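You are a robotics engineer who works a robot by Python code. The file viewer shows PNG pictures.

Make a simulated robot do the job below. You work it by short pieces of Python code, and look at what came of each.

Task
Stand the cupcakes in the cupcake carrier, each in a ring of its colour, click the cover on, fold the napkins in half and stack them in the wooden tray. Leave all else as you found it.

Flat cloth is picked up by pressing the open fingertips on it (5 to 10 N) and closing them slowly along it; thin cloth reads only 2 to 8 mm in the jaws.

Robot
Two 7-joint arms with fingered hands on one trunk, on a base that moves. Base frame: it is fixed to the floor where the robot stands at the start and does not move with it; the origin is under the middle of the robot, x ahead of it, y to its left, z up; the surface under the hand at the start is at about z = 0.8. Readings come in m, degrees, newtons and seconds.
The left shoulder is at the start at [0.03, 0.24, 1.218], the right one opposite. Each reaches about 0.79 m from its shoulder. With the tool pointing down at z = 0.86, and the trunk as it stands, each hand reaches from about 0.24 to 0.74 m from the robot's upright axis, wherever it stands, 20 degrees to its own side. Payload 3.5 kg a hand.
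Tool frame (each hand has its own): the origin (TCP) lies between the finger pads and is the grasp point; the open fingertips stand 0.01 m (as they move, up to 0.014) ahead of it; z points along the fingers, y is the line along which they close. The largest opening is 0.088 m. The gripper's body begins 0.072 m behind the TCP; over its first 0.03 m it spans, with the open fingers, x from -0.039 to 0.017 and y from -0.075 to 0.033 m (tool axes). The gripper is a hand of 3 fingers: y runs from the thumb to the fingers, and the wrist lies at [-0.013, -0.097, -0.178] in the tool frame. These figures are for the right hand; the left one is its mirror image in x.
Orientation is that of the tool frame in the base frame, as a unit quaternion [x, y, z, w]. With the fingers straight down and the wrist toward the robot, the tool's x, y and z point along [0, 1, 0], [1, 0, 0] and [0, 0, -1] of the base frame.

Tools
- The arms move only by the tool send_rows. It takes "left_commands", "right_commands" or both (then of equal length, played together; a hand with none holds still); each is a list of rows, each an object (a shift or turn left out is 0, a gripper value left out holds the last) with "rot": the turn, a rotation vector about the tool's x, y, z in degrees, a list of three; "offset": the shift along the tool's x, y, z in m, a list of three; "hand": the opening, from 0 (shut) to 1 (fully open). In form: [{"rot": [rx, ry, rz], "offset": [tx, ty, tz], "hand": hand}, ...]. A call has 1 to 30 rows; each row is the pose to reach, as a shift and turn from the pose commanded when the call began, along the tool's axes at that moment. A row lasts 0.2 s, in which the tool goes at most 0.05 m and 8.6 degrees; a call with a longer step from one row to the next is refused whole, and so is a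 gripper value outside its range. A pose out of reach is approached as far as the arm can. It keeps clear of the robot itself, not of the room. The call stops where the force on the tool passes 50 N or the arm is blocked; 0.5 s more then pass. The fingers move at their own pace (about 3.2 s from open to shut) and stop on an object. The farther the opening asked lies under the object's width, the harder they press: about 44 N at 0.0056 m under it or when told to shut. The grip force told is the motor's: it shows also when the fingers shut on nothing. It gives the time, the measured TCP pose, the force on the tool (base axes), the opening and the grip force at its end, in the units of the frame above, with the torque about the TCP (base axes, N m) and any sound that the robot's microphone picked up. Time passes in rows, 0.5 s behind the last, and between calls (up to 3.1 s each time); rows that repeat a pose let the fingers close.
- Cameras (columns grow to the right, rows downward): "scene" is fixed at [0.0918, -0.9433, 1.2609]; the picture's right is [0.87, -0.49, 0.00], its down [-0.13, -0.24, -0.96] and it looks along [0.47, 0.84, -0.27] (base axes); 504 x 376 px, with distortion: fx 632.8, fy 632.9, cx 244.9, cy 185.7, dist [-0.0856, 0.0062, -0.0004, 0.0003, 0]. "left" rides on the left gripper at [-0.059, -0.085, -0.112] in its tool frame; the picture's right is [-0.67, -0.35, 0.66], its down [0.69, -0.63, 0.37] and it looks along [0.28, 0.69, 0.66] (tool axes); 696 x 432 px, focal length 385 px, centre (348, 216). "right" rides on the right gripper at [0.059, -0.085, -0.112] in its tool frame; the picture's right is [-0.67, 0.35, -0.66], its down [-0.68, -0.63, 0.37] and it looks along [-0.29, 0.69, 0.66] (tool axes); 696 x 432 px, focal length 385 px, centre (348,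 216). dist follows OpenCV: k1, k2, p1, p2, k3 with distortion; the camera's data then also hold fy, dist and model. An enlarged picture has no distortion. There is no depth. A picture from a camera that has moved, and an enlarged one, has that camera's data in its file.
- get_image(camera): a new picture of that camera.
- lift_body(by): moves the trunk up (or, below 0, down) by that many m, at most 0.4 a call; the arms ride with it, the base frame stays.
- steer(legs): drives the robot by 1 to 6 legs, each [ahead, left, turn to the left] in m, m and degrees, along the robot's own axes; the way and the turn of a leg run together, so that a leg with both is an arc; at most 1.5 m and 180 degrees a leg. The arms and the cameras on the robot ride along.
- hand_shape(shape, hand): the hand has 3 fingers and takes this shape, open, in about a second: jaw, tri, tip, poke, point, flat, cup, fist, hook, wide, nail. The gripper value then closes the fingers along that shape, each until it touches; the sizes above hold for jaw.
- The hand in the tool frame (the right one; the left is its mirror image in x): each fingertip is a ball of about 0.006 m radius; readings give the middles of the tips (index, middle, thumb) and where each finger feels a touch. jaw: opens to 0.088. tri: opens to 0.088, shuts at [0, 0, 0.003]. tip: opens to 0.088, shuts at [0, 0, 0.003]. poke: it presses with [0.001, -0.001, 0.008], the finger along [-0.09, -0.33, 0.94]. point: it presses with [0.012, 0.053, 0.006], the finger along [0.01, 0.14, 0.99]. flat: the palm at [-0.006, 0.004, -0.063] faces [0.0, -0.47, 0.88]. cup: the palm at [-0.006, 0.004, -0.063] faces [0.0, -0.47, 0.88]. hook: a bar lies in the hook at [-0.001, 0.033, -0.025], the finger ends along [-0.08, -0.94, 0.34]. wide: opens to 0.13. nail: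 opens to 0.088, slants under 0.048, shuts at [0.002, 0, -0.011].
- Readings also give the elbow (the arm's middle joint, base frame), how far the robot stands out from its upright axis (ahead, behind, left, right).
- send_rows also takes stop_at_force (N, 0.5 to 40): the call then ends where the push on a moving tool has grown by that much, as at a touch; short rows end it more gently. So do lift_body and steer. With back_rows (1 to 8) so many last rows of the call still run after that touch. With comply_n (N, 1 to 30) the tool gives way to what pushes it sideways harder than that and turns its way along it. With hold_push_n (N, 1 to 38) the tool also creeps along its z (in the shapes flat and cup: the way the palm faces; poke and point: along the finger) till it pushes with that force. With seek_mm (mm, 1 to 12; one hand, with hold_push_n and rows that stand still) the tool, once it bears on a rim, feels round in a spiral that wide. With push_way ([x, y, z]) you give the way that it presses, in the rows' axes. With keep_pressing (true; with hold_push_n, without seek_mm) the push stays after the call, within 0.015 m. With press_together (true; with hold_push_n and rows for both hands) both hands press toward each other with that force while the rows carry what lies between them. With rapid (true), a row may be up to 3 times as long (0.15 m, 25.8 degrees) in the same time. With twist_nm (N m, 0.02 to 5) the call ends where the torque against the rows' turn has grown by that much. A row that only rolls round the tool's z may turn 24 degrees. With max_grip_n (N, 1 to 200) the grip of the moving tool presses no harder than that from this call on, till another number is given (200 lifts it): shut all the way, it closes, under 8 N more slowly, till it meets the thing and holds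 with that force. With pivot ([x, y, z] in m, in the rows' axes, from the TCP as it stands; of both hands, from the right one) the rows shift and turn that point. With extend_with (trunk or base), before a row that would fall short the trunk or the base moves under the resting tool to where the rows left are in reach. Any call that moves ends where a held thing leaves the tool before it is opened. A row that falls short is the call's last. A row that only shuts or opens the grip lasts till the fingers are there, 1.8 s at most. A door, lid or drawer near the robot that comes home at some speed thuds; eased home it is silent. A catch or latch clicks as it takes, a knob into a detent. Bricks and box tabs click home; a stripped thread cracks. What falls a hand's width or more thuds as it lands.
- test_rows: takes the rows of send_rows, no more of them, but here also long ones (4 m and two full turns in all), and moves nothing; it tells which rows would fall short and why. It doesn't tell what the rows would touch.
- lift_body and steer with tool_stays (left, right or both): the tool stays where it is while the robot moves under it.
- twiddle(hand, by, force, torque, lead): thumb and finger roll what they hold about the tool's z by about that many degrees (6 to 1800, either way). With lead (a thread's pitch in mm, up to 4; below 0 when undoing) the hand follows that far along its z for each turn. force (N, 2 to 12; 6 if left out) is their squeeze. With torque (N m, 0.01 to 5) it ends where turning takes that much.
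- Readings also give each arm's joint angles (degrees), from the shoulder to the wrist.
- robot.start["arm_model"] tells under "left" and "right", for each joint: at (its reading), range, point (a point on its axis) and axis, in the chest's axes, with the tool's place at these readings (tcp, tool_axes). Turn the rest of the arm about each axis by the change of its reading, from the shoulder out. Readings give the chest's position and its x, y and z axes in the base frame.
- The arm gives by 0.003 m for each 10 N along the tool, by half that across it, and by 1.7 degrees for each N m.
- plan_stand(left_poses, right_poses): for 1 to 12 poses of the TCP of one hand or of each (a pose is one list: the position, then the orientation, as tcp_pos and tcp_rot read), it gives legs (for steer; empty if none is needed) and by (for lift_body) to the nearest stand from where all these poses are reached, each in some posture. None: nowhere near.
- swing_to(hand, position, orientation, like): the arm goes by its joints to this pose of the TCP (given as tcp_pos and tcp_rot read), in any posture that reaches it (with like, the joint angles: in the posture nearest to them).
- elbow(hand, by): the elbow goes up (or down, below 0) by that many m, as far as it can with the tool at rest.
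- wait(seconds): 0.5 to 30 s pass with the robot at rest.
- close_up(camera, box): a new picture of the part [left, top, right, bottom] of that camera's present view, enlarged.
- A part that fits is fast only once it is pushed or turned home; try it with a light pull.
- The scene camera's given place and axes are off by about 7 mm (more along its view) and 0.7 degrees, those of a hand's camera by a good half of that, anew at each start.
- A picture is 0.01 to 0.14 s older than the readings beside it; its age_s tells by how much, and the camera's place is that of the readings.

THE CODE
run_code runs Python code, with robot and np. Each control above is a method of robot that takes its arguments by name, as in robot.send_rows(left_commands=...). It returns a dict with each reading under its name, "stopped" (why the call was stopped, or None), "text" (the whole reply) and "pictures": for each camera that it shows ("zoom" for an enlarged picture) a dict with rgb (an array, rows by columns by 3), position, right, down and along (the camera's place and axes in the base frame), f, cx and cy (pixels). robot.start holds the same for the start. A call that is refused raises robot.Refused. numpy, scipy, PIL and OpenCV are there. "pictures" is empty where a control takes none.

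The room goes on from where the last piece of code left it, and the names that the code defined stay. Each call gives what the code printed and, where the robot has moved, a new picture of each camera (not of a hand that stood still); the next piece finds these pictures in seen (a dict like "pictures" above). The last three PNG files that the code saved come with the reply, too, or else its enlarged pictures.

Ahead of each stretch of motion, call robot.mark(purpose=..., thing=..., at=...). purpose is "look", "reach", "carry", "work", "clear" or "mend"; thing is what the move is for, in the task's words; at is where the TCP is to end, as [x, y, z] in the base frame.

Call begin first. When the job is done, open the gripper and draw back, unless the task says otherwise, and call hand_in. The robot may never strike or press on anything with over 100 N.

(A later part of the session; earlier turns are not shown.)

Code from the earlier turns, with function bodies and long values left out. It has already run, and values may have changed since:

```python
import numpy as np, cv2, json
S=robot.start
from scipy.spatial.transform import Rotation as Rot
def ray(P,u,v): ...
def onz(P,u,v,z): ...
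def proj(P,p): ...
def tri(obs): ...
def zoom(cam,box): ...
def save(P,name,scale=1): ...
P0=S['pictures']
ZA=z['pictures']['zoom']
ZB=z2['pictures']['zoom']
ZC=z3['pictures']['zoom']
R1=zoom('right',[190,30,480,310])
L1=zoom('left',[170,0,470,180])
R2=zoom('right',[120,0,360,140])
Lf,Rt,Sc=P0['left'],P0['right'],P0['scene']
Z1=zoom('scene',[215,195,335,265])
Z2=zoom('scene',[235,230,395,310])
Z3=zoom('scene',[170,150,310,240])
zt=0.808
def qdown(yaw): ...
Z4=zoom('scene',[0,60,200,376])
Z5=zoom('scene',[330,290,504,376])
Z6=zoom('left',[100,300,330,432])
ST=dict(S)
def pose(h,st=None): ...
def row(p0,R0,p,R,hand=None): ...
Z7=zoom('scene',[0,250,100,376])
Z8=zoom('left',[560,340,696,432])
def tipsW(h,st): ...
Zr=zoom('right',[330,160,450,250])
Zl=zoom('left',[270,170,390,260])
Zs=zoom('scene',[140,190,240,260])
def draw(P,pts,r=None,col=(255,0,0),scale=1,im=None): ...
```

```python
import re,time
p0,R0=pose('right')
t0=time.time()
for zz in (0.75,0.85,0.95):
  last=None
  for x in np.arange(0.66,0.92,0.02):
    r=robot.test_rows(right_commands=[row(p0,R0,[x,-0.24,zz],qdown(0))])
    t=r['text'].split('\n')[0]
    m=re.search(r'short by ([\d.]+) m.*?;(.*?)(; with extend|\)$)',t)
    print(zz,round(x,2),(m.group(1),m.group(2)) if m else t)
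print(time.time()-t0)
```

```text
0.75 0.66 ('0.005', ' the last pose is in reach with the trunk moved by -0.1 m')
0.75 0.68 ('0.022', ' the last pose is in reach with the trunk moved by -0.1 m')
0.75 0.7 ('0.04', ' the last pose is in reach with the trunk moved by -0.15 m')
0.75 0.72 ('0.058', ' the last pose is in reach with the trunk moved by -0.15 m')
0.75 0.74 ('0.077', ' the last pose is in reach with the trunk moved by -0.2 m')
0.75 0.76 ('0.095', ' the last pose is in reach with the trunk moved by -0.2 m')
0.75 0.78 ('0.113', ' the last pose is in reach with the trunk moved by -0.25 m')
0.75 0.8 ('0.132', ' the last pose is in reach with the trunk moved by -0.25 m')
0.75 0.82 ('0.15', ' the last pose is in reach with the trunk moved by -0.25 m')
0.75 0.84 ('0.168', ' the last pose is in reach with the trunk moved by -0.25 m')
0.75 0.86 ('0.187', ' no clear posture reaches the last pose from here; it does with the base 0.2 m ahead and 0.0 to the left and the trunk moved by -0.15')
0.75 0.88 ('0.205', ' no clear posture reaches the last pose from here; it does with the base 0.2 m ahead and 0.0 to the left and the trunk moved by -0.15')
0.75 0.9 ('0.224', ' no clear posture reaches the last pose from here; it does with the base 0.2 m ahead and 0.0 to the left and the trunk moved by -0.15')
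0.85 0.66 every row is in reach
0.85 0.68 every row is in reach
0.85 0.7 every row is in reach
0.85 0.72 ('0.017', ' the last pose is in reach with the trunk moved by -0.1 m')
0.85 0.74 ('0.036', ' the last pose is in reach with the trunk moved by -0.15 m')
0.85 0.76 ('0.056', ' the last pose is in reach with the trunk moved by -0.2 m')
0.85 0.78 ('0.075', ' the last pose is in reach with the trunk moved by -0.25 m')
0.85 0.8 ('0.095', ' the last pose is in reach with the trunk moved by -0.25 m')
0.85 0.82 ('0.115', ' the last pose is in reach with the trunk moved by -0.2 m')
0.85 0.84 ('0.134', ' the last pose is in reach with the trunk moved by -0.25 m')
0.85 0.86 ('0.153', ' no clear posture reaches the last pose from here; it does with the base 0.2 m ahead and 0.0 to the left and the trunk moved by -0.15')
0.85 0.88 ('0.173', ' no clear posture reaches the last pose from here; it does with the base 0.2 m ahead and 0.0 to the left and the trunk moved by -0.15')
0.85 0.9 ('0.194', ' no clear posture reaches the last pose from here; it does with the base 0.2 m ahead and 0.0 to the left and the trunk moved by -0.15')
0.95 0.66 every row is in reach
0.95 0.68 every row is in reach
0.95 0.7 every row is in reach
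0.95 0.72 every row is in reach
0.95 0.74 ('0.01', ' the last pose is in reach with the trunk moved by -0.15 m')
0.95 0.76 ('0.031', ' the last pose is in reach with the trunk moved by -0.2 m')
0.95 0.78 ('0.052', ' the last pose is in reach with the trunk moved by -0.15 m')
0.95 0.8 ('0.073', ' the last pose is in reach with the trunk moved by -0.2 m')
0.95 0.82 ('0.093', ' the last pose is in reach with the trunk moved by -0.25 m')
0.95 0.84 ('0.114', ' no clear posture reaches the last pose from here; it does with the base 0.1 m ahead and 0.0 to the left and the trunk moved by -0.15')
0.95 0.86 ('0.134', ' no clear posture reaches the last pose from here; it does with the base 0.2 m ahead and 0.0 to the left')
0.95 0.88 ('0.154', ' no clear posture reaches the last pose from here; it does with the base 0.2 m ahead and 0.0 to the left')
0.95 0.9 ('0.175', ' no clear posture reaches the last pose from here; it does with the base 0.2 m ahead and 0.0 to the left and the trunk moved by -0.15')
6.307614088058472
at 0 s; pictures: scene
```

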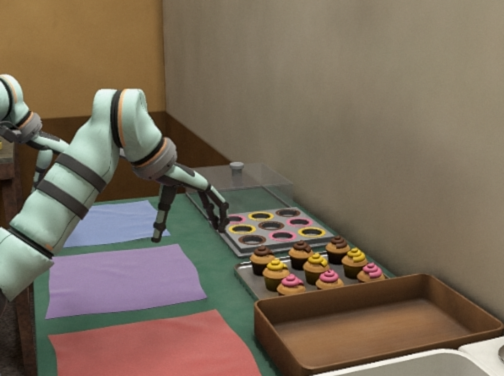

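```python
from scipy.optimize import least_squares
CORR={'scene':np.zeros(6),'right':np.zeros(6),'left':np.zeros(6)}
def corr(P,c):
    M=np.c_[P['right'],P['down'],P['along']]
    u_,_,vt=np.linalg.svd(M);M=u_@vt
    M2=M@Rot.from_rotvec(c[3:]).as_matrix()
    Q=dict(P);Q['position']=np.array(P['position'])+M@c[:3];Q['right'],Q['down'],Q['along']=M2.T
    return Q
def C(P): return corr(P,CORR[P['cam']])
for P in (ZA,ZB,ZC,Z1,Z2,Z3,Z4,Z5,Z7,Zs,Sc):P['cam']='scene'
for P in (R1,R2,Zr,Rt):P['cam']='right'
for P in (L1,Zl,Z6,Z8,Lf):P['cam']='left'
def zoom(cam,box):
    P=robot.close_up(camera=cam,box=[int(round(b)) for b in box])['pictures']['zoom'];P['cam']=cam;return P
def sc(u,v,k): return ((u+0.5)/k-0.5,(v+0.5)/k-0.5)
OBS=[] # name,P,u,v,sigma(px of that picture)
def ob(n,P,u,v,k=1,sg=1.5):
    u,v=sc(u,v,k);OBS.append((n,P,u,v,sg))
KNOWN={}
tr=tipsW('right',S);tl=tipsW('left',S)
for n,p in zip(('ri','rm','rt'),tr):KNOWN[n]=(p,0.0007)
for n,p in zip(('li','lm','lt'),tl):KNOWN[n]=(p,0.0007)
ob('rt',Zs,170,513,2,3);ob('rm',Zs,825,420,2,3);ob('ri',Zs,776,385,2,4)
ob('ri',Zr,240,211,1,5);ob('rm',Zr,324,311,1,4);ob('li',Zl,366,184,1,5);ob('lm',Zl,278,281,1,4)
ob('pFL',L1,892,338,1.5);ob('pFL',Zs,384,564,2)
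ob('bFR',L1,745,473,1.5);ob('bFR',Zs,312,477,2)
ob('pFR',R1,229,521,1.5);ob('pFR',ZC,349,231)
ob('rFL',R1,316,620,1.5);ob('rFL',ZC,366,251)
ob('pNL',Z8,171,247);ob('pNL',Z4,178,463,2,4)
ob('cNR',R2,337,148,1.5);ob('cNR',Z1,217,528,2)
ob('cNRb',R2,318,183,1.5);ob('cNRb',Z1,217,572,2)
ob('cFR',R2,886,52,1.5);ob('cFR',Z2,632,163,2,2)
ob('cFL',L1,458,68,1.5);ob('cFL',Z1,683,182,2)
ob('cNL',L1,541,323,1.5)
ob('knob',L1,112,301,1.5,2);ob('knob',Z3,481,152,2)
ob('covFR',L1,326,30,1.5,2);ob('covFR',Z3,884,290,2,2)
ob('covNRb',L1,531,414,1.5,2);ob('covNRb',Zs,682,334,2,3)
ob('ringNL',L1,596,194,1.5,2);ob('ringNL',Z1,149,286,2,3)
ob('ringML',L1,559,108,1.5,2);ob('ringML',Z1,384,258,2,1.5)
for k,(a,b) in {'b1':((431,153),(170,224)),'b2':((533,106),(415,191)),'b3':((604,74),(650,163)),'y1':((540,305),(257,310)),'y2':((624,240),(514,274)),'y3':((683,189),(759,241))}.items():
    ob('t'+k,R1,*a,1.5,3);ob('t'+k,Z2,*b,2,3)
PLANES={'table':['pFL','bFR','pFR','rFL','pNL'],'ctop':['cNR','cFR','cFL','cNL','ringNL','ringML']}
def BA(verbose=True,extra=None):
    global PTS,PLZ
    names=sorted({o[0] for o in OBS});cams=['scene','right','left']
    x0=[CORR[c] for c in cams]
    init=[]
    for n in names:
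        os_=[(C(o[1]),o[2],o[3]) for o in OBS if o[0]==n]
        if n in KNOWN: init.append(KNOWN[n][0])
        elif len(os_)>1: init.append(tri(os_)[0])
        else: init.append(onz(*os_[0],0.825))
    pl=list(PLANES)
    x0=np.r_[np.concatenate(x0),np.concatenate(init),[np.mean([init[names.index(n)][2] for n in PLANES[k] if n in names]) for k in pl]]
    def f(x):
        cs={c:x[6*i:6*i+6] for i,c in enumerate(cams)};pts={n:x[18+3*i:21+3*i] for i,n in enumerate(names)}
        r=[];cache={}
        for n,P,u,v,sg in OBS:
            if id(P) not in cache: cache[id(P)]=corr(P,cs[P['cam']])
            r+=list((proj(cache[id(P)],pts[n])-[u,v])/sg)
        for c in cams:
            k=1 if c=='scene' else 0.55
            r+=list(cs[c][:3]/(k*np.array([0.004,0.004,0.007])))+list(cs[c][3:]/(k*np.radians(0.45)))
        for n,(p,sg) in KNOWN.items():
            if n in pts:r+=list((pts[n]-p)/sg)
        for i,k in enumerate(pl):
            for n in PLANES[k]:
                if n in pts:r.append((pts[n][2]-x[18+3*len(names)+i])/(0.001 if k=='table' else 0.0003))
        if extra: r+=list(extra(pts,dict(zip(pl,x[18+3*len(names):]))))
        return np.array(r)
    sol=least_squares(f,x0,x_scale=0.005,loss='soft_l1',f_scale=2)
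    x=sol.x
    for i,c in enumerate(cams):CORR[c]=x[6*i:6*i+6]
    PTS={n:x[18+3*i:21+3*i] for i,n in enumerate(names)};PLZ=dict(zip(pl,x[18+3*len(names):]))
    cov=np.linalg.pinv(sol.jac.T@sol.jac);sd=np.sqrt(np.diag(cov))
    if verbose:
        for c in cams:print(c,CORR[c][:3]*1000,np.degrees(CORR[c][3:]))
        print(PLZ,sd[18+3*len(names):])
        for i,n in enumerate(names):
            print(n,PTS[n],(sd[18+3*i:21+3*i]*1000).round(1),[round(float(np.linalg.norm(sol.fun[2*j:2*j+2])),1) for j,o in enumerate(OBS) if o[0]==n])
BA()
```

```text
scene [-1.0809  2.8172  2.4199] [-0.4044  0.1748  0.284 ]
right [-0.7095  0.8556 -4.7523] [ 0.0643  0.0389 -0.2158]
left [-0.11   -1.3822 -0.0814] [ 0.1131 -0.0979  0.0557]
{'table': np.float64(0.8019032737599331), 'ctop': np.float64(0.8204653596323496)} [0.0013 0.0015]
bFR [0.5487 0.1814 0.8019] [1.6 1.3 1.3] [0.0, 0.0]
cFL [0.8403 0.1609 0.8204] [3.1 2.  1.5] [0.3, 0.5]
cFR [ 0.8047 -0.0288  0.8204] [3.2 1.7 1.5] [0.1, 0.3]
cNL [0.6526 0.1973 0.8205] [2.7 1.6 1.5] [0.0]
cNR [0.6156 0.0084 0.8205] [1.8 1.6 1.5] [0.1, 0.2]
cNRb [0.6157 0.0082 0.8108] [1.9 1.7 1.7] [0.6, 0.9]
covFR [0.8459 0.1853 0.868 ] [3.5 2.3 1.8] [0.1, 0.1]
covNRb [0.6518 0.2222 0.802 ] [2.6 1.8 1.8] [0.1, 0.2]
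knob [0.7685 0.303  0.8956] [3.3 2.6 1.7] [0.6, 0.6]
li [0.3934 0.2069 0.9204] [0.6 0.6 0.6] [0.2]
lm [0.3949 0.2217 0.9185] [0.6 0.6 0.6] [0.1]
pFL [0.5425 0.1309 0.8018] [1.5 1.4 1.3] [0.2, 0.2]
pFR [ 0.4876 -0.113   0.8022] [1.3 1.  1.4] [0.3, 0.7]
pNL [0.2979 0.1886 0.8019] [1.9 1.1 1.6] [0.0, 2.9]
rFL [ 0.4824 -0.1524  0.8016] [1.3 1.  1.4] [0.4, 0.8]
ri [ 0.4928 -0.1388  0.9325] [0.6 0.6 0.6] [0.4, 0.3]
ringML [0.7401 0.1459 0.8205] [2.5 1.8 1.5] [0.5, 0.3]
ringNL [0.679  0.1574 0.8205] [2.5 1.7 1.5] [0.1, 0.1]
rm [ 0.4938 -0.1535  0.931 ] [0.6 0.6 0.6] [0.5, 0.2]
rt [ 0.3943 -0.1443  0.9331] [0.6 0.7 0.6] [0.3]
tb1 [ 0.61   -0.077   0.8555] [2.4 1.7 2. ] [0.1, 0.1]
tb2 [ 0.6815 -0.0902  0.8554] [2.8 2.  2.1] [0.1, 0.1]
tb3 [ 0.7532 -0.1029  0.8535] [3.4 2.3 2.3] [0.6, 0.6]
ty1 [ 0.5989 -0.1391  0.8551] [2.1 1.6 1.8] [0.1, 0.1]
ty2 [ 0.6698 -0.1532  0.8551] [2.6 1.9 2. ] [0.4, 0.4]
ty3 [ 0.7418 -0.1656  0.854 ] [3.1 2.2 2.2] [0.7, 0.5]
at 0 s; pictures: none, as the robot has not moved
```

```python
zc=PLZ['ctop']
Q=C(Z1)
rings_px={'b':[(313,456),(471,338),(611,233)],'y':[(228,366),(384,258),(812,393)],'p':[(566,424),(707,309),(149,286)]}
for k,v in rings_px.items():
    for u,w in v: print(k,onz(Q,*sc(u,w,2),zc))
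def wid(P,a,b,p,k=2):
    return np.hypot(a[0]-b[0],a[1]-b[1])/k*((np.array(p)-P['position'])@P['along'])/P['f']
pb=onz(Q,*sc(313,456,2),zc)
print('ring outer',wid(Q,(195,456),(431,456),pb),'inner',wid(Q,(222,456),(404,456),pb))
def circ(c,r,n=72):
    t=np.linspace(0,2*np.pi,n);return np.c_[c[0]+r*np.cos(t),c[1]+r*np.sin(t),np.full(n,c[2])]
def poly(P,pts,im,scale=1,col=(255,0,0)):
    uv=np.array([(proj(P,p)+0.5)*scale-0.5 for p in pts])
    cv2.polylines(im,[np.round(uv*16).astype(np.int32)],False,col,1,cv2.LINE_AA,4);return im
def big(P,scale): return cv2.resize(P['rgb'],None,fx=scale,fy=scale,interpolation=cv2.INTER_CUBIC).copy()
Z9=zoom('scene',[240,240,310,300]);R3=zoom('right',[240,75,360,215])
for P,nm,k in((Z9,'a.png',2),(R3,'b.png',2)):
    Q=C(P);im=big(P,k)
    for n in ('tb1','ty1'):
        c=PTS[n]
        for zz,r in ((0.803,0.017),(0.830,0.0225)):
            poly(Q,circ([c[0],c[1],zz],r),im,k,(0,255,255))
    save(im,nm)
```

```text
b [0.6558 0.036  0.8205]
b [0.7282 0.0851 0.8205]
b [0.8005 0.1342 0.8205]
y [0.6678 0.0973 0.8205]
y [0.7402 0.1464 0.8205]
y [0.7776 0.0129 0.8205]
p [0.7166 0.0245 0.8205]
p [0.7892 0.0739 0.8205]
p [0.6788 0.1573 0.8205]
ring outer 0.05366964671547365 inner 0.04138930382295002
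at 0 s; pictures: a.png, b.png
```

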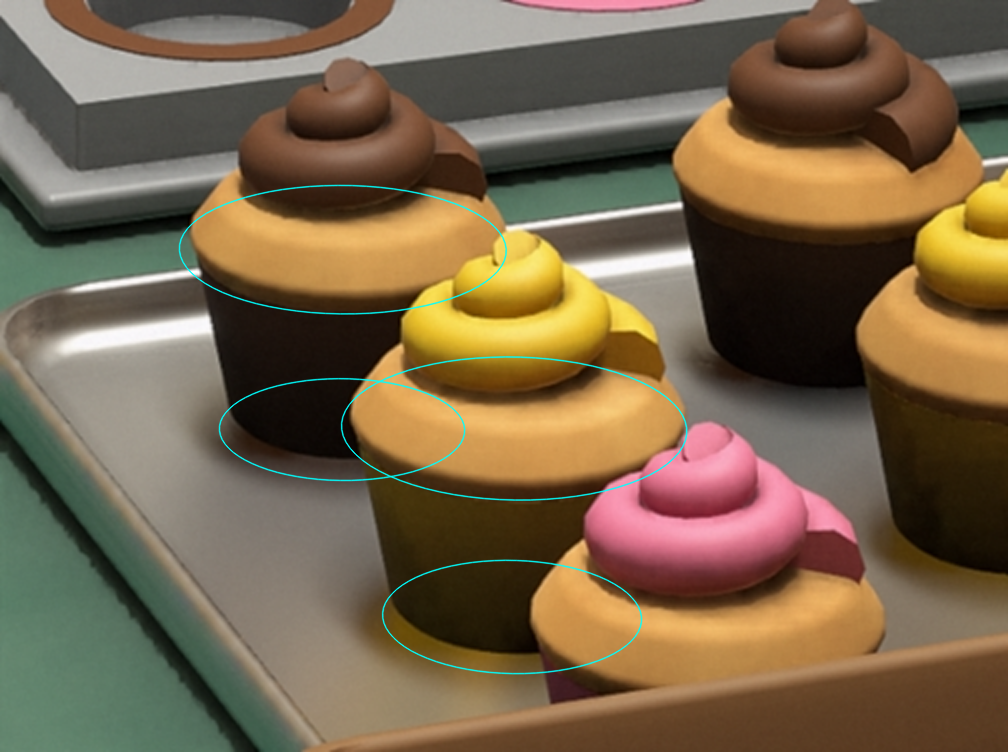

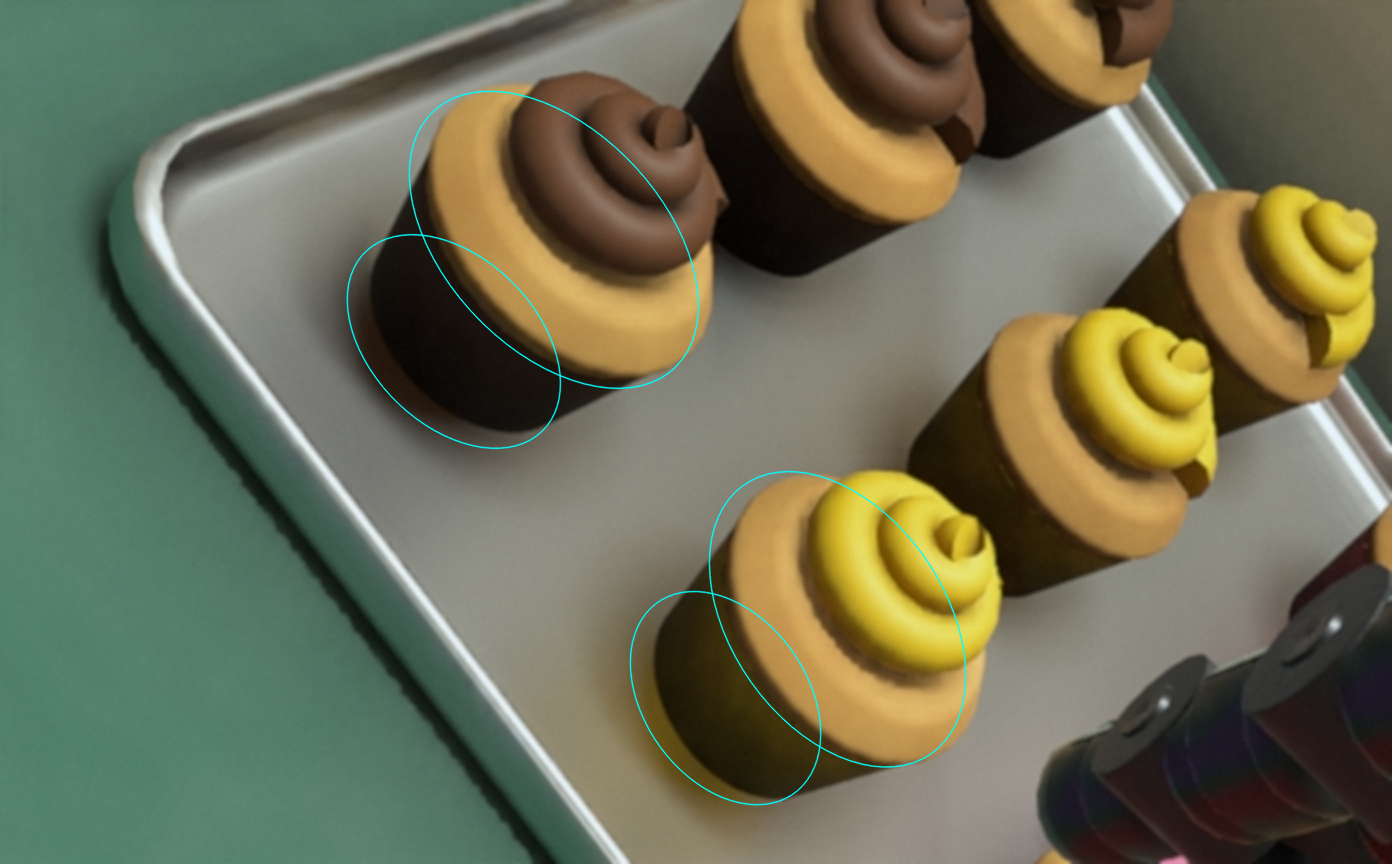

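```python
PHI=np.degrees(np.arctan2(*(PTS['cFR']-PTS['cNR'])[[1,0]]));print('phi',PHI, np.degrees(np.arctan2(*(PTS['cNL']-PTS['cNR'])[[1,0]]))-90)
PHI=-11.05
RT=Rot.from_euler('z',PHI,degrees=True)
def T2W(a,b,z): return RT.apply([a,b,z])
def W2T(p): return RT.inv().apply(p)
print('far leg foot',W2T(onz(C(Z7),*sc(298,248,2),0)))
for zz in (0.75,0.8,0.9): print('side table',zz,W2T(onz(C(Z4),*sc(78,232,2),zz)),W2T(onz(C(Z4),*sc(0,238,2),zz)),W2T(onz(C(Z4),*sc(82,200,2),zz)))
for P,u,v in ((Z7,314/2,200/2),(Z7,327/2,740/2),(Z8,560,425),(Z8,690,385)): print('edge',W2T(onz(C(P),u,v,0.8)))
for u,v in [(104,655),(84,490)]:
    o,d=ray(C(Z7),u/2,v/2);t=-(o[:2]@d[:2])/(d[:2]@d[:2]);print('trunk',np.linalg.norm((o+t*d)[:2]))
def Rtool(yawT,pitch=0,roll=0):
    return qdown(yawT+PHI)*Rot.from_euler('x',pitch,degrees=True)*Rot.from_euler('y',roll,degrees=True)
def base_of(st):
    x,y,h=st['robot x, y, heading'];return np.array([x,y,0.]),Rot.from_euler('z',h,degrees=True)
def hypo(h,standT,poses):
    # test poses (world) as if the base stood at standT=(a,b,theta rel. table)
    bp,bR=base_of(ST);hp=T2W(standT[0],standT[1],0);hR=Rot.from_euler('z',standT[2]+PHI,degrees=True)
    p0,R0=pose(h);rows=[]
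    for p,R in poses:
        rows.append(row(p0,R0,bp+(bR*hR.inv()).apply(np.array(p)-hp),bR*hR.inv()*R))
    return robot.test_rows(**{h+'_commands':rows})['text'].split('\n')[0]
targets={'p3':(T2W(0.775,-0.09,0.832),Rtool(45)),'p1':(T2W(0.615,-0.086,0.832),Rtool(45)),'b1':(T2W(0.615,0.04,0.90),Rtool(45)),'ringFL':(T2W(0.775,0.285,0.832),Rtool(45)),'knob':(T2W(0.705,0.45,0.882),Rtool(45)),'knobmid':(T2W(0.70,0.22,0.885),Rtool(45))}
for stand in [(0,0.15,50),(0,0.18,55),(0,0.18,65)]:
    print(stand)
    for k,v in targets.items(): print('  ',k,hypo('right',stand,[v])[:150])
```

```text
phi -11.130627107144502 -11.079281233605812
far leg foot [0.157  1.8629 0.    ]
side table 0.75 [0.1687 1.3309 0.75  ] [0.0633 1.3293 0.75  ] [0.1696 1.5585 0.75  ]
side table 0.8 [0.1787 1.1105 0.8   ] [0.0837 1.1091 0.8   ] [0.1795 1.3156 0.8   ]
side table 0.9 [0.1987 0.6697 0.9   ] [0.1245 0.6685 0.9   ] [0.1994 0.83   0.9   ]
edge [0.2337 0.1324 0.8   ]
edge [ 0.2347 -0.1568  0.8   ]
edge [0.2328 0.2202 0.8   ]
edge [0.2329 0.2092 0.8   ]
trunk 0.1749482171477476
trunk 0.17530137750947625
(0, 0.15, 50)
   p3 every row is in reach
   p1 every row is in reach
   b1 every row is in reach
   ringFL every row is in reach
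   knob every row is in reach
   knobmid every row is in reach
(0, 0.18, 55)
   p3 every row is in reach
   p1 every row is in reach
   b1 every row is in reach
   ringFL every row is in reach
   knob every row is in reach
   knobmid every row is in reach
(0, 0.18, 65)
   p3 right hand would fall short: row 1 (row 1: the arm is stretched; short by 0.004 m and 0.0 degrees; the last pose is in reach with the trunk moved by -
   p1 every row is in reach
   b1 every row is in reach
   ringFL every row is in reach
   knob every row is in reach
   knobmid every row is in reach
at 0 s; pictures: scene
```

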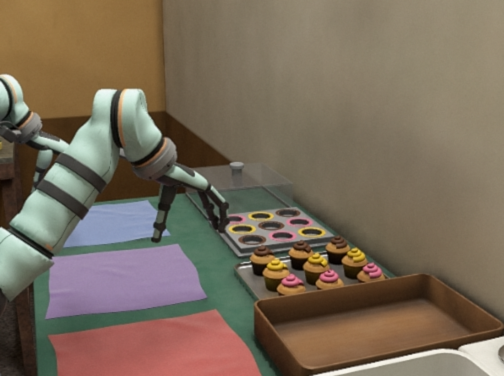

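```python
for u,v in ((597,646),(640,580),(680,520)): print('tray bottom edge',W2T(onz(C(R1),*sc(u,v,1.5),0.801)))
print('tray NL bottom',W2T(onz(C(ZB),43,288,0.801)),W2T(onz(C(ZB),100,368,0.801)))
for zz in (0.84,0.845,0.85):
    print(zz,[W2T(onz(C(P),*sc(u,v,k),zz)).round(3)[:2] for P,u,v,k in ((Z2,200,553,2),(Z2,1000,428,2),(ZB,48,240,1),(ZB,118,340,1),(Z5,700,215,2),(Z5,950,385,2),(Z5,300,598,2),(Z5,900,470,2))])
for n,(u,v) in {'p1':(350,405),'p2':(592,377),'p3':(861,335)}.items(): print(n,W2T(onz(C(Z2),*sc(u,v,2),0.855)))
for n in ('tb1','tb2','tb3','ty1','ty2','ty3','knob','cNR','cFR','cFL','cNL','covFR','covNRb'): print(n,W2T(PTS[n]))
```

```text
tray bottom edge [ 0.5878 -0.1414  0.801 ]
tray bottom edge [ 0.6299 -0.1413  0.801 ]
tray bottom edge [ 0.6759 -0.1416  0.801 ]
tray NL bottom [ 0.5319 -0.1508  0.801 ] [ 0.5337 -0.2665  0.801 ]
0.84 [array([ 0.563, -0.119]), array([ 0.776, -0.118]), array([ 0.537, -0.147]), array([ 0.534, -0.295]), array([ 0.84 , -0.182]), array([ 0.84 , -0.281]), array([ 0.642, -0.314]), array([ 0.801, -0.311])]
0.845 [array([ 0.56 , -0.128]), array([ 0.77 , -0.128]), array([ 0.534, -0.156]), array([ 0.531, -0.302]), array([ 0.833, -0.191]), array([ 0.833, -0.288]), array([ 0.638, -0.321]), array([ 0.795, -0.318])]
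0.85 [array([ 0.556, -0.138]), array([ 0.764, -0.137]), array([ 0.531, -0.165]), array([ 0.528, -0.31 ]), array([ 0.827, -0.199]), array([ 0.826, -0.296]), array([ 0.633, -0.328]), array([ 0.789, -0.325])]
p1 [ 0.615  -0.0837  0.855 ]
p2 [ 0.6782 -0.0876  0.855 ]
p3 [ 0.7543 -0.086   0.855 ]
tb1 [0.6134 0.0413 0.8555]
tb2 [0.6861 0.0421 0.8554]
tb3 [0.7589 0.0433 0.8535]
ty1 [ 0.6145 -0.0217  0.8551]
ty2 [ 0.6868 -0.022   0.8551]
ty3 [ 0.7598 -0.0204  0.854 ]
knob [0.6961 0.4446 0.8956]
cNR [0.6026 0.1263 0.8205]
cFR [0.7953 0.126  0.8204]
cFL [0.7939 0.3189 0.8204]
cNL [0.6027 0.3187 0.8205]
covFR [0.7947 0.344  0.868 ]
covNRb [0.5971 0.343  0.802 ]
at 0 s; pictures: none, as the robot has not moved
```

```python
from scipy.spatial.transform import Slerp
LOG=[]
def upd(r,show=True,hands=('right',)):
    global ST,LAST
    LAST=r
    for k,v in r.items():
        if k not in('pictures','text'):ST[k]=v
    for k,P in r.get('pictures',{}).items():P['cam']=k
    LOG.append({k:v for k,v in r.items() if k!='pictures'})
    if show:
        for h in hands:
            p,R=pose(h)
            print(f"t={ST['time']} {h} T{W2T(p)} F{ST[h+'_force']} gap {ST[h+'_finger_gap']} grip {ST[h+'_grip_force']} elbow {W2T(ST[h+'_elbow']).round(3)}",'STOP:'+str(r['stopped']) if r['stopped'] else '')
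        ex=[l for l in r['text'].split('\n') if not re.match(r'(time|left_|right_|trunk travel|robot x|stands out|chest )',l) or 'touch' in l]
        if ex:print('   ',ex)
    return r
def dense(pts,blend):
    # polyline with rounded corners -> positions and waypoint parameter
    pts=[np.array(p,float) for p in pts];n=len(pts)
    bl=blend if hasattr(blend,'__len__') else [blend]*n
    Ps=[pts[0]];U=[0.]
    def seg(a,b,ua,ub):
        for t in np.linspace(0,1,41)[1:]:Ps.append(a+(b-a)*t);U.append(ua+(ub-ua)*t)
    for i in range(1,n-1):
        l0=np.linalg.norm(pts[i]-pts[i-1])+1e-9;l1=np.linalg.norm(pts[i+1]-pts[i])+1e-9
        f0=min(bl[i]/l0,0.5 if i>1 else 0.9);f1=min(bl[i]/l1,0.5 if i<n-2 else 0.9)
        a=pts[i]+(pts[i-1]-pts[i])*f0;b=pts[i]+(pts[i+1]-pts[i])*f1
        seg(Ps[-1],a,U[-1],i-f0)
        for t in np.linspace(0,1,41)[1:]:
            Ps.append((1-t)**2*a+2*t*(1-t)*pts[i]+t*t*b);U.append((1-t)**2*(i-f0)+2*t*(1-t)*i+t*t*(i+f1))
    seg(Ps[-1],pts[-1],U[-1],n-1)
    return np.array(Ps),np.clip(np.array(U),0,n-1)
def timing(s,vmax,acc,v0,v1):
    # steps along a length s with ease in and out
    for n in range(1,200):
        k=np.arange(n);cap=np.minimum(vmax,np.minimum(v0+acc*k,v1+acc*(n-1-k)))
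        if cap.sum()>=s: return np.cumsum(cap*s/cap.sum())
def plan(h,wps,blend=0.03,vmax=0.04,acc=0.012,v0=0.008,v1=0.005,hands=None,start=None):
    p0,R0=start or pose(h)
    Ps,U=dense([p0]+[w[0] for w in wps],blend)
    Rs=Slerp(np.arange(len(wps)+1),Rot.concatenate([R0]+[w[1] for w in wps]))
    RR=Rs(U);da=(RR[:-1].inv()*RR[1:]).magnitude()
    ds=np.maximum(np.linalg.norm(np.diff(Ps,axis=0),axis=1),np.degrees(da)*0.04/7.5)+1e-9
    s=np.r_[0,np.cumsum(ds)];out=[]
    for t in timing(s[-1],vmax,acc,v0,v1):
        u=min(np.interp(t,s,U),len(wps));p=np.array([np.interp(t,s,Ps[:,i]) for i in range(3)])
        out.append((p,Rs(u),None if hands is None else hands[min(int(u-1e-6),len(wps)-1)]))
    return out
def rows_of(h,traj,start=None):
    p0,R0=start or pose(h);return [row(p0,R0,*t) for t in traj]
def go(h,wps,show=True,kw={},**k):
    tr=plan(h,wps,**k);assert len(tr)<=30,len(tr)
    return upd(robot.send_rows(**{h+'_commands':rows_of(h,tr)},**kw),show,(h,))
def mark(purpose,thing,at): robot.mark(purpose=purpose,thing=thing,at=[round(float(x),4) for x in at])
OPEN=0.68
hov=T2W(0.612,0.041,0.915)
mark('reach','brown cupcake',T2W(0.614,0.041,0.832))
r=go('right',[(hov,Rtool(45))],hands=[OPEN])
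print(r['text'])
V1=r['pictures'];ST1=dict(ST)
V1z=[zoom('right',b) for b in ([0,0,348,216],[174,108,522,324],[100,216,448,432])]
V1s=zoom('scene',[200,170,340,270])
r=upd(robot.steer(legs=[[0.029,0.147,0],[0,0,41]],tool_stays='right'))
print(r['text'])
save(V1['right'],'a.png')
```

```text
t=2.8 right T[0.6109 0.04   0.9156] F[-0.6, 1.3, 0.6] gap 0.0608 grip 0.0 elbow [ 0.324 -0.203  1.031] 
    ["right joints allow a turn about the tool's z of: [100.0, -50.0]"]
time: 2.8
left_tcp_pos: [0.3445, 0.2125, 0.9225]
left_tcp_rot: [0.707, 0.707, -0.001, -0.001]
left_force: [-0.3, 0.8, 1.1]
left_torque: [-0.02, 0.05, -0.01]
left_finger_gap: 0.0876
left_grip_force: 0.0
left_shape: jaw
left_fingertips: [[-0.0056, 0.0488, 0.0016], [0.0092, 0.0501, 0.0038], [-0.0004, -0.0506, 0.0006]]
left_joint angles: [-1.4, 6.5, -7.0, 142.3, 43.4, -123.7, 52.3]
left_elbow: [0.031, 0.271, 0.917]
right_tcp_pos: [0.6072, -0.0778, 0.9156]
right_tcp_rot: [0.469, 0.883, -0.001, 0.0]
right_force: [-0.6, 1.3, 0.6]
right_torque: [-0.25, -0.22, -0.01]
right_finger_gap: 0.0608
right_grip_force: 0.0
right_shape: jaw
right_fingertips: [[0.0049, 0.0365, 0.0043], [-0.0092, 0.0363, 0.0031], [0.0007, -0.0369, 0.003]]
right_joint angles: [49.3, 13.0, -17.9, 71.1, 56.1, -84.9, 18.3]
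right_elbow: [0.279, -0.261, 1.031]
right joints allow a turn about the tool's z of: [100.0, -50.0]
trunk travel left (down, up): [-0.295, 0.16]
robot x, y, heading: [-0.0014, 0.0013, -0.1]
stands out: [0.67, 0.23, 0.32, 0.33]
chest position: [-0.0066, 0.0002, 1.2192]
chest axes: [[0.9975, 0.0, -0.0712], [0.0, 1.0, -0.0002], [0.0712, 0.0002, 0.9975]]
t=6.2 right T[0.6111 0.0405 0.9159] F[-0.8, 2.3, -0.3] gap 0.0608 grip 0.0 elbow [ 0.317 -0.188  1.022] STOP:stopped in leg 1: the robot was blocked (the scanner: something stands in the base's way); the commanded pose is now the measured one
    ['stops so far: 1', "stopped in leg 1: the robot was blocked (the scanner: something stands in the base's way); the commanded pose is now the measured one"]
time: 6.2
left_tcp_pos: [0.3535, 0.258, 0.9225]
left_tcp_rot: [0.707, 0.707, -0.001, -0.001]
left_force: [1.0, -0.6, 1.0]
left_torque: [0.08, 0.27, -0.05]
left_finger_gap: 0.0876
left_grip_force: 0.1
left_shape: jaw
left_fingertips: [[-0.0056, 0.0488, 0.0016], [0.0092, 0.0501, 0.0038], [-0.0004, -0.0506, 0.0006]]
left_joint angles: [-1.4, 6.5, -7.0, 142.3, 43.4, -123.7, 52.3]
left_elbow: [0.04, 0.317, 0.917]
right_tcp_pos: [0.6075, -0.0774, 0.9159]
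right_tcp_rot: [0.469, 0.883, -0.002, -0.001]
right_force: [-0.8, 2.3, -0.3]
right_torque: [-0.37, -0.16, -0.27]
right_finger_gap: 0.0608
right_grip_force: 0.0
right_shape: jaw
right_fingertips: [[0.0049, 0.0365, 0.0043], [-0.0092, 0.0363, 0.0031], [0.0007, -0.0369, 0.003]]
right_joint angles: [45.3, 17.7, -15.4, 76.4, 60.5, -87.6, 16.5]
right_elbow: [0.275, -0.245, 1.022]
trunk travel left (down, up): [-0.295, 0.16]
robot x, y, heading: [0.0094, 0.0477, 0.1]
stands out: [0.66, 0.23, 0.32, 0.36]
chest position: [0.0024, 0.0457, 1.2192]
chest axes: [[0.9975, 0.0, -0.0712], [0.0, 1.0, 0.0], [0.0712, 0.0, 0.9975]]
stops so far: 1
stopped in leg 1: the robot was blocked (the scanner: something stands in the base's way); the commanded pose is now the measured one
Traceback (most recent call last):
  File "code12", line 66, in <module>
    save(V1['right'],'a.png')
         ~~^^^^^^^^^
KeyError: 'right'
at 6 s; pictures: scene, right, left, 100_zoom.png, 101_zoom.png, 102_zoom.png
```

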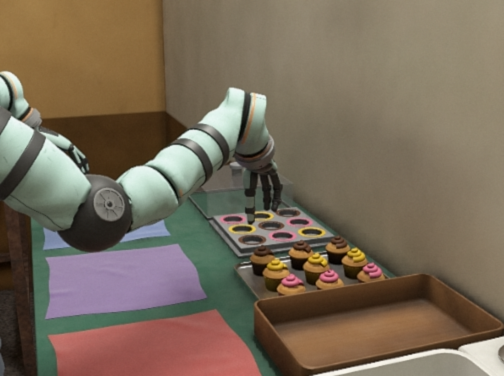

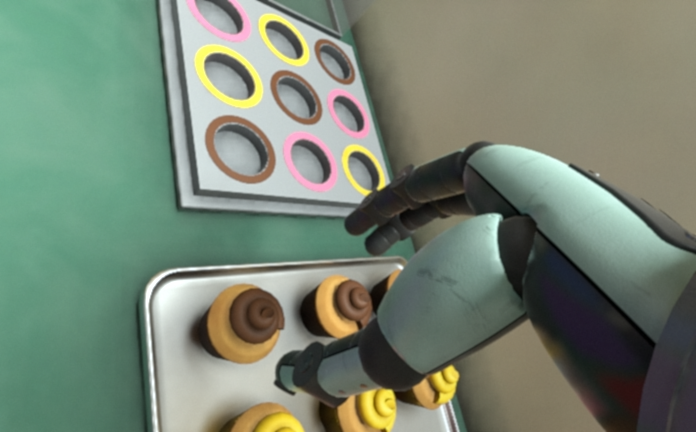

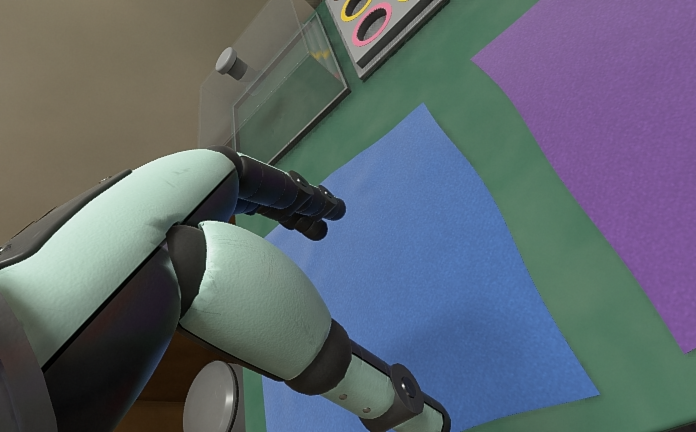

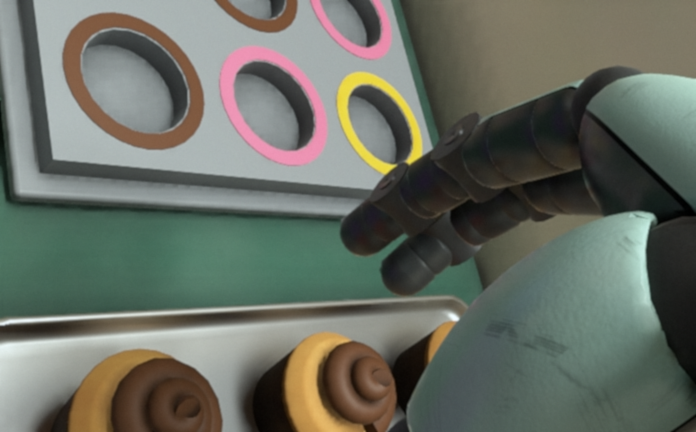

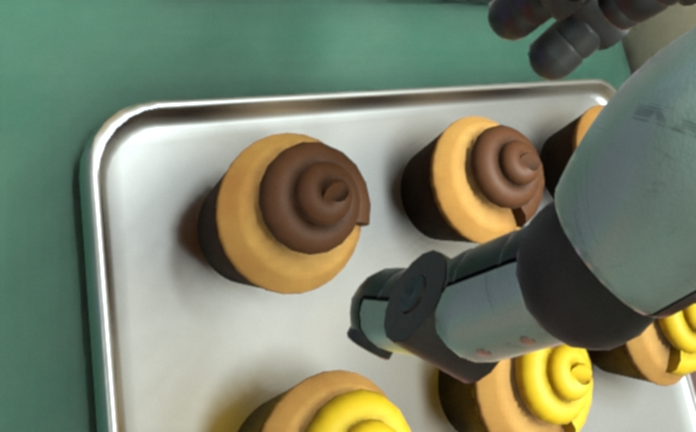

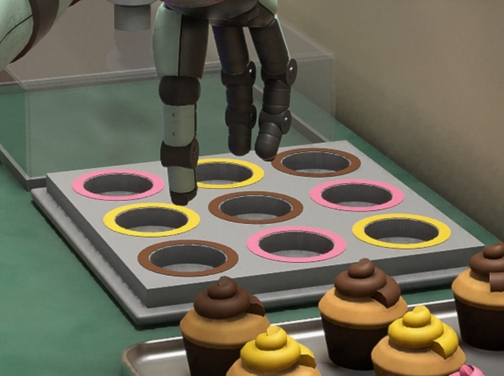

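```python
for P in V1z:P['cam']='right'
V2={k:dict(v,cam=k) for k,v in seen.items()};ST2=dict(ST)
print(W2T(base_of(ST)[0]))
targets={'p3':(T2W(0.77,-0.09,0.832),Rtool(25)),'b1':(T2W(0.615,0.04,0.90),Rtool(45)),'b1low':(T2W(0.615,0.04,0.83),Rtool(45)),'ringFL':(T2W(0.77,0.285,0.83),Rtool(45)),'knob':(T2W(0.70,0.45,0.882),Rtool(45)),'knob55':(T2W(0.70,0.45,0.882),Rtool(55))}
for stand in [(0,0.046,60),(0,0.046,66),(0,0.046,72)]:
    print(stand)
    for k,v in targets.items(): print('  ',k,hypo('right',stand,[v])[:120])
A=zoom('scene',[0,200,120,376]);save(A,'a.png',2)
A=zoom('left',[130,300,330,432]);save(A,'b.png')
A=zoom('left',[560,350,696,432]);save((np.clip(A['rgb']/255.,0,1)**0.5*255),'c.png')
```

```text
[0.0001 0.0486 0.    ]
(0, 0.046, 60)
   p3 every row is in reach
   b1 every row is in reach
   b1low every row is in reach
   ringFL every row is in reach
   knob right hand would fall short: row 1 (row 1: the arm is stretched; short by 0.011 m and 2.0 degrees; the last pose is in r
   knob55 right hand would fall short: row 1 (row 1: the arm is stretched; short by 0.019 m and 2.0 degrees; the last pose is in r
(0, 0.046, 66)
   p3 every row is in reach
   b1 every row is in reach
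   b1low every row is in reach
   ringFL every row is in reach
   knob every row is in reach
   knob55 every row is in reach
(0, 0.046, 72)
   p3 every row is in reach
   b1 every row is in reach
   b1low every row is in reach
   ringFL every row is in reach
   knob every row is in reach
   knob55 every row is in reach
at 6 s; pictures: scene, a.png, b.png, c.png
```

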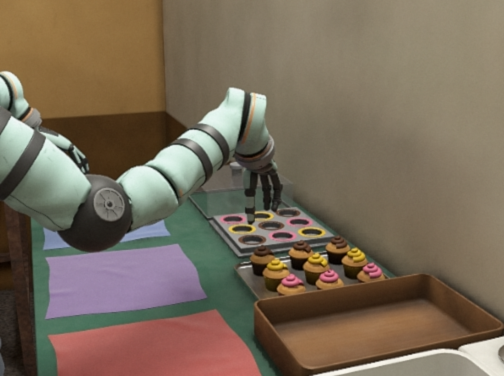

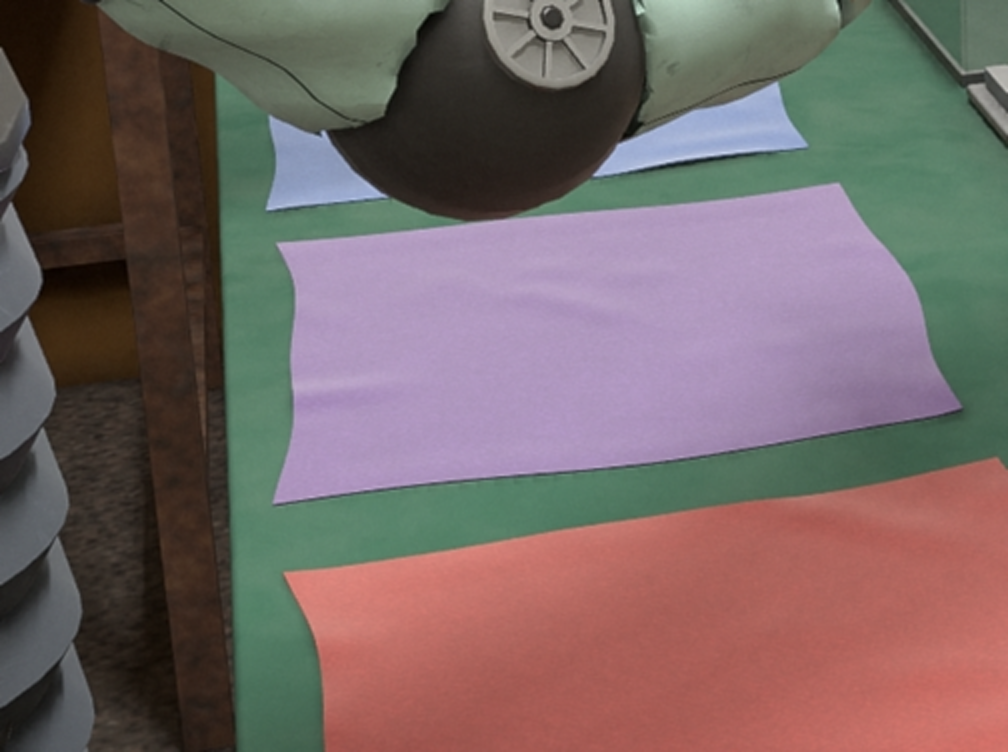

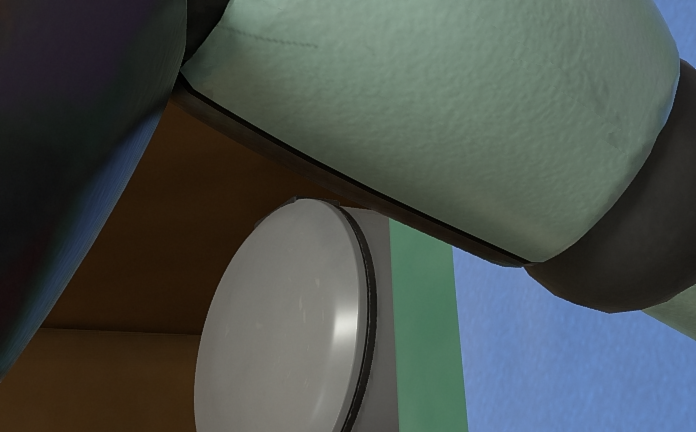

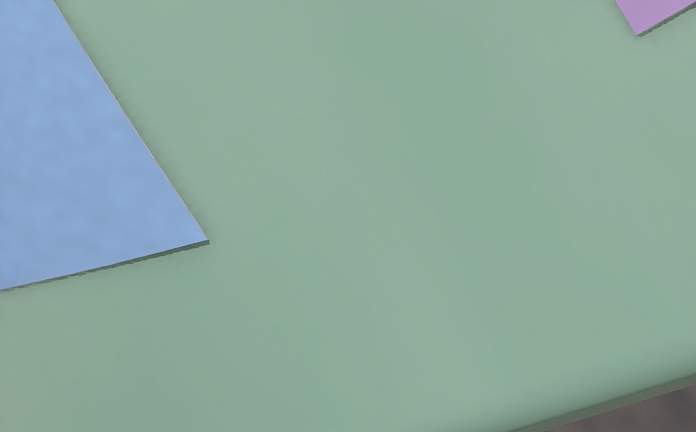

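```python
SCN_nap=zoom('scene',[0,200,240,376])
mark('reach','brown cupcake',T2W(0.614,0.041,0.832))
r=upd(robot.steer(legs=[[0,0,55]],tool_stays='right'))
print(r['text'])
```

```text
t=8.5 right T[0.6108 0.0398 0.9159] F[-0.9, 3.7, 0.0] gap 0.0608 grip 0.0 elbow [ 0.318 -0.19   1.018] STOP:stopped in leg 1: the robot was blocked (the scanner: something stands in the base's way); the commanded pose is now the measured one
    ['stops so far: 2', "stopped in leg 1: the robot was blocked (the scanner: something stands in the base's way); the commanded pose is now the measured one"]
time: 8.5
left_tcp_pos: [0.3484, 0.2661, 0.9225]
left_tcp_rot: [0.698, 0.716, -0.001, -0.001]
left_force: [1.0, -0.6, 0.9]
left_torque: [0.08, 0.28, -0.04]
left_finger_gap: 0.0876
left_grip_force: 0.0
left_shape: jaw
left_fingertips: [[-0.0056, 0.0488, 0.0016], [0.0092, 0.0501, 0.0038], [-0.0004, -0.0506, 0.0006]]
left_joint angles: [-1.4, 6.5, -7.0, 142.3, 43.4, -123.7, 52.3]
left_elbow: [0.034, 0.317, 0.917]
right_tcp_pos: [0.6071, -0.078, 0.9159]
right_tcp_rot: [0.469, 0.883, -0.002, -0.001]
right_force: [-0.9, 3.7, 0.0]
right_torque: [-0.53, -0.09, -0.17]
right_finger_gap: 0.0608
right_grip_force: 0.0
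right_shape: jaw
right_fingertips: [[0.0049, 0.0365, 0.0043], [-0.0092, 0.0363, 0.0031], [0.0007, -0.0369, 0.003]]
right_joint angles: [43.9, 19.0, -14.6, 78.4, 61.0, -88.4, 17.4]
right_elbow: [0.276, -0.247, 1.018]
trunk travel left (down, up): [-0.295, 0.16]
robot x, y, heading: [0.008, 0.0459, 1.3]
stands out: [0.66, 0.23, 0.32, 0.37]
chest position: [0.0024, 0.0455, 1.2192]
chest axes: [[0.9972, 0.0237, -0.0712], [-0.0238, 0.9997, 0.0], [0.0712, 0.0017, 0.9975]]
stops so far: 2
stopped in leg 1: the robot was blocked (the scanner: something stands in the base's way); the commanded pose is now the measured one
at 8 s; pictures: scene, left, 127_zoom.png
```

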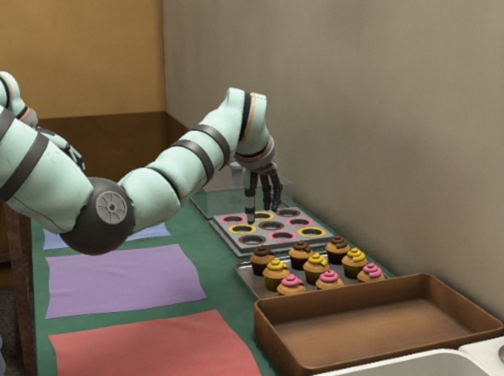

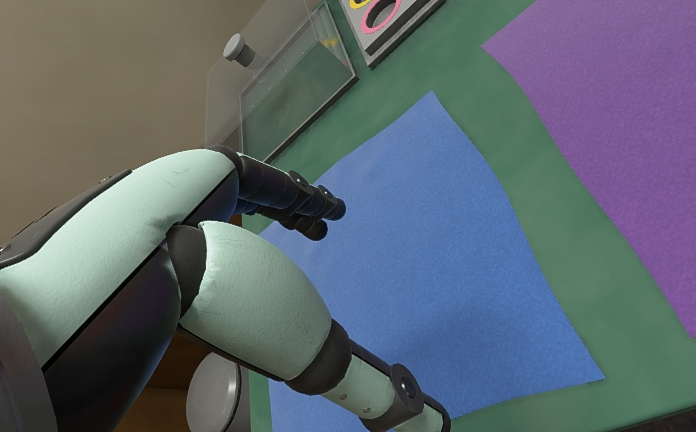

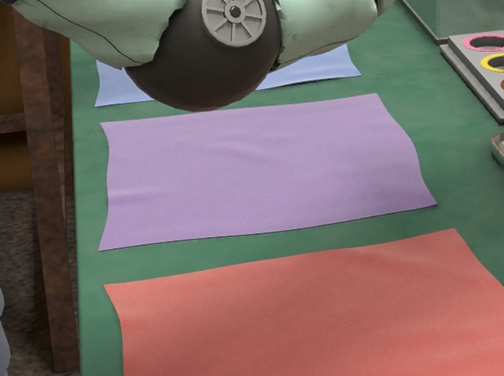

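```python
CAMT={}
for h in ('left','right'):
    p,R=pose(h,S);P=P0[h]
    CAMT[h]=dict(position=R.inv().apply(P['position']-p),right=R.inv().apply(P['right']),down=R.inv().apply(P['down']),along=R.inv().apply(P['along']))
def vcam(h,p,R):
    c=CAMT[h];return dict(position=p+R.apply(c['position']),right=R.apply(c['right']),down=R.apply(c['down']),along=R.apply(c['along']),f=384.7,cx=348,cy=216)
print(Rtool(0,20).apply([0,0,1]),Rtool(0,0,20).apply([0,0,1]))
p0,R0=pose('left')
for a,b,yaw,pitch in ((0.17,0.45,-30,20),(0.15,0.47,-45,20),(0.15,0.47,-45,30),(0.12,0.5,-50,25)):
    p=T2W(a,b,0.97);R=Rtool(yaw,pitch);c=vcam('left',p,R)
    print(W2T(c['position']),[proj(c,T2W(*q)).round() for q in ((0.25,0.32,0.15),(-0.23,0.3,0.15),(0.3,0.5,0),(0.27,-0.2,0.1),(0,0.45,0))])
    print(robot.test_rows(left_commands=[row(p0,R0,p,R)])['text'].split('\n')[0])
```

```text
[-0.3357  0.0656 -0.9397] [ 0.0656  0.3357 -0.9397]
[0.1054 0.4194 1.1045] [array([515., 211.]), array([815., 277.]), array([482., 276.]), array([578.,   5.]), array([616., 302.])]
left hand would fall short: row 1 (row 1: joint 4 at its end (1 is at the shoulder); short by 0.14 m and 36.0 degrees; another posture of the arm reaches the last pose; with extend_with the robot looks for a place from which the rows are in reach)
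[0.0797 0.4572 1.1045] [array([489., 209.]), array([775., 201.]), array([477., 281.]), array([494.,  18.]), array([609., 274.])]
left hand would fall short: row 1 (row 1: joint 4 at its end (1 is at the shoulder); short by 0.172 m and 50.0 degrees; another posture of the arm reaches the last pose; with extend_with the robot looks for a place from which the rows are in reach)
[0.0966 0.4402 1.1095] [array([446., 166.]), array([696., 150.]), array([434., 235.]), array([447., -34.]), array([553., 222.])]
every row is in reach
[0.0565 0.4842 1.1075] [array([449., 180.]), array([699., 145.]), array([445., 252.]), array([437.,  -5.]), array([564., 230.])]
left hand would fall short: row 1 (row 1: joint 4 at its end (1 is at the shoulder); short by 0.214 m and 58.0 degrees; another posture of the arm reaches the last pose; with extend_with the robot looks for a place from which the rows are in reach)
at 8 s; pictures: scene
```

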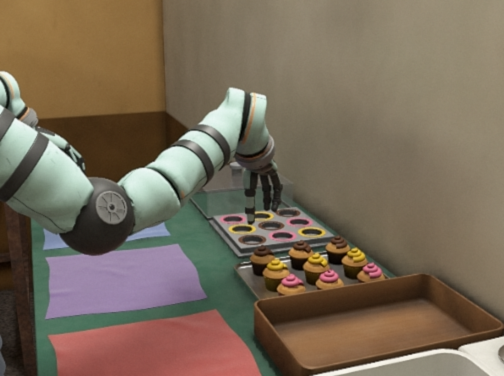

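```python
def tst(h,wps,**k):
    tr=plan(h,wps,**k);return len(tr),robot.test_rows(**{h+'_commands':rows_of(h,tr)})['text'].split('\n')[0][:300]
wps=[(T2W(0.29,0.43,0.95),Rtool(-10,10)),(T2W(0.17,0.47,0.97),Rtool(-40,24))]
t=tst('left',wps,blend=0.08);print(t)
if 'every row' in t[1]:
    mark('look','floor round the base',wps[-1][0])
    r=go('left',wps,blend=0.08)
    A=robot.get_image(camera='left')['pictures']['left'];A['cam']='left';FLOOR=A
    save(np.clip(A['rgb']/255.,0,1)**0.6*255,'a.png',1.5)
```

```text
(11, 'every row is in reach')
t=11.6 left T[0.1689 0.4699 0.9712] F[0.2, 1.3, -1.2] gap 0.0876 grip 0.1 elbow [-0.09   0.525  1.044] 
    ["left joints allow a turn about the tool's z of: [230.0, -20.0]", 'stops so far: 2']
at 12 s; pictures: scene, left, a.png
```

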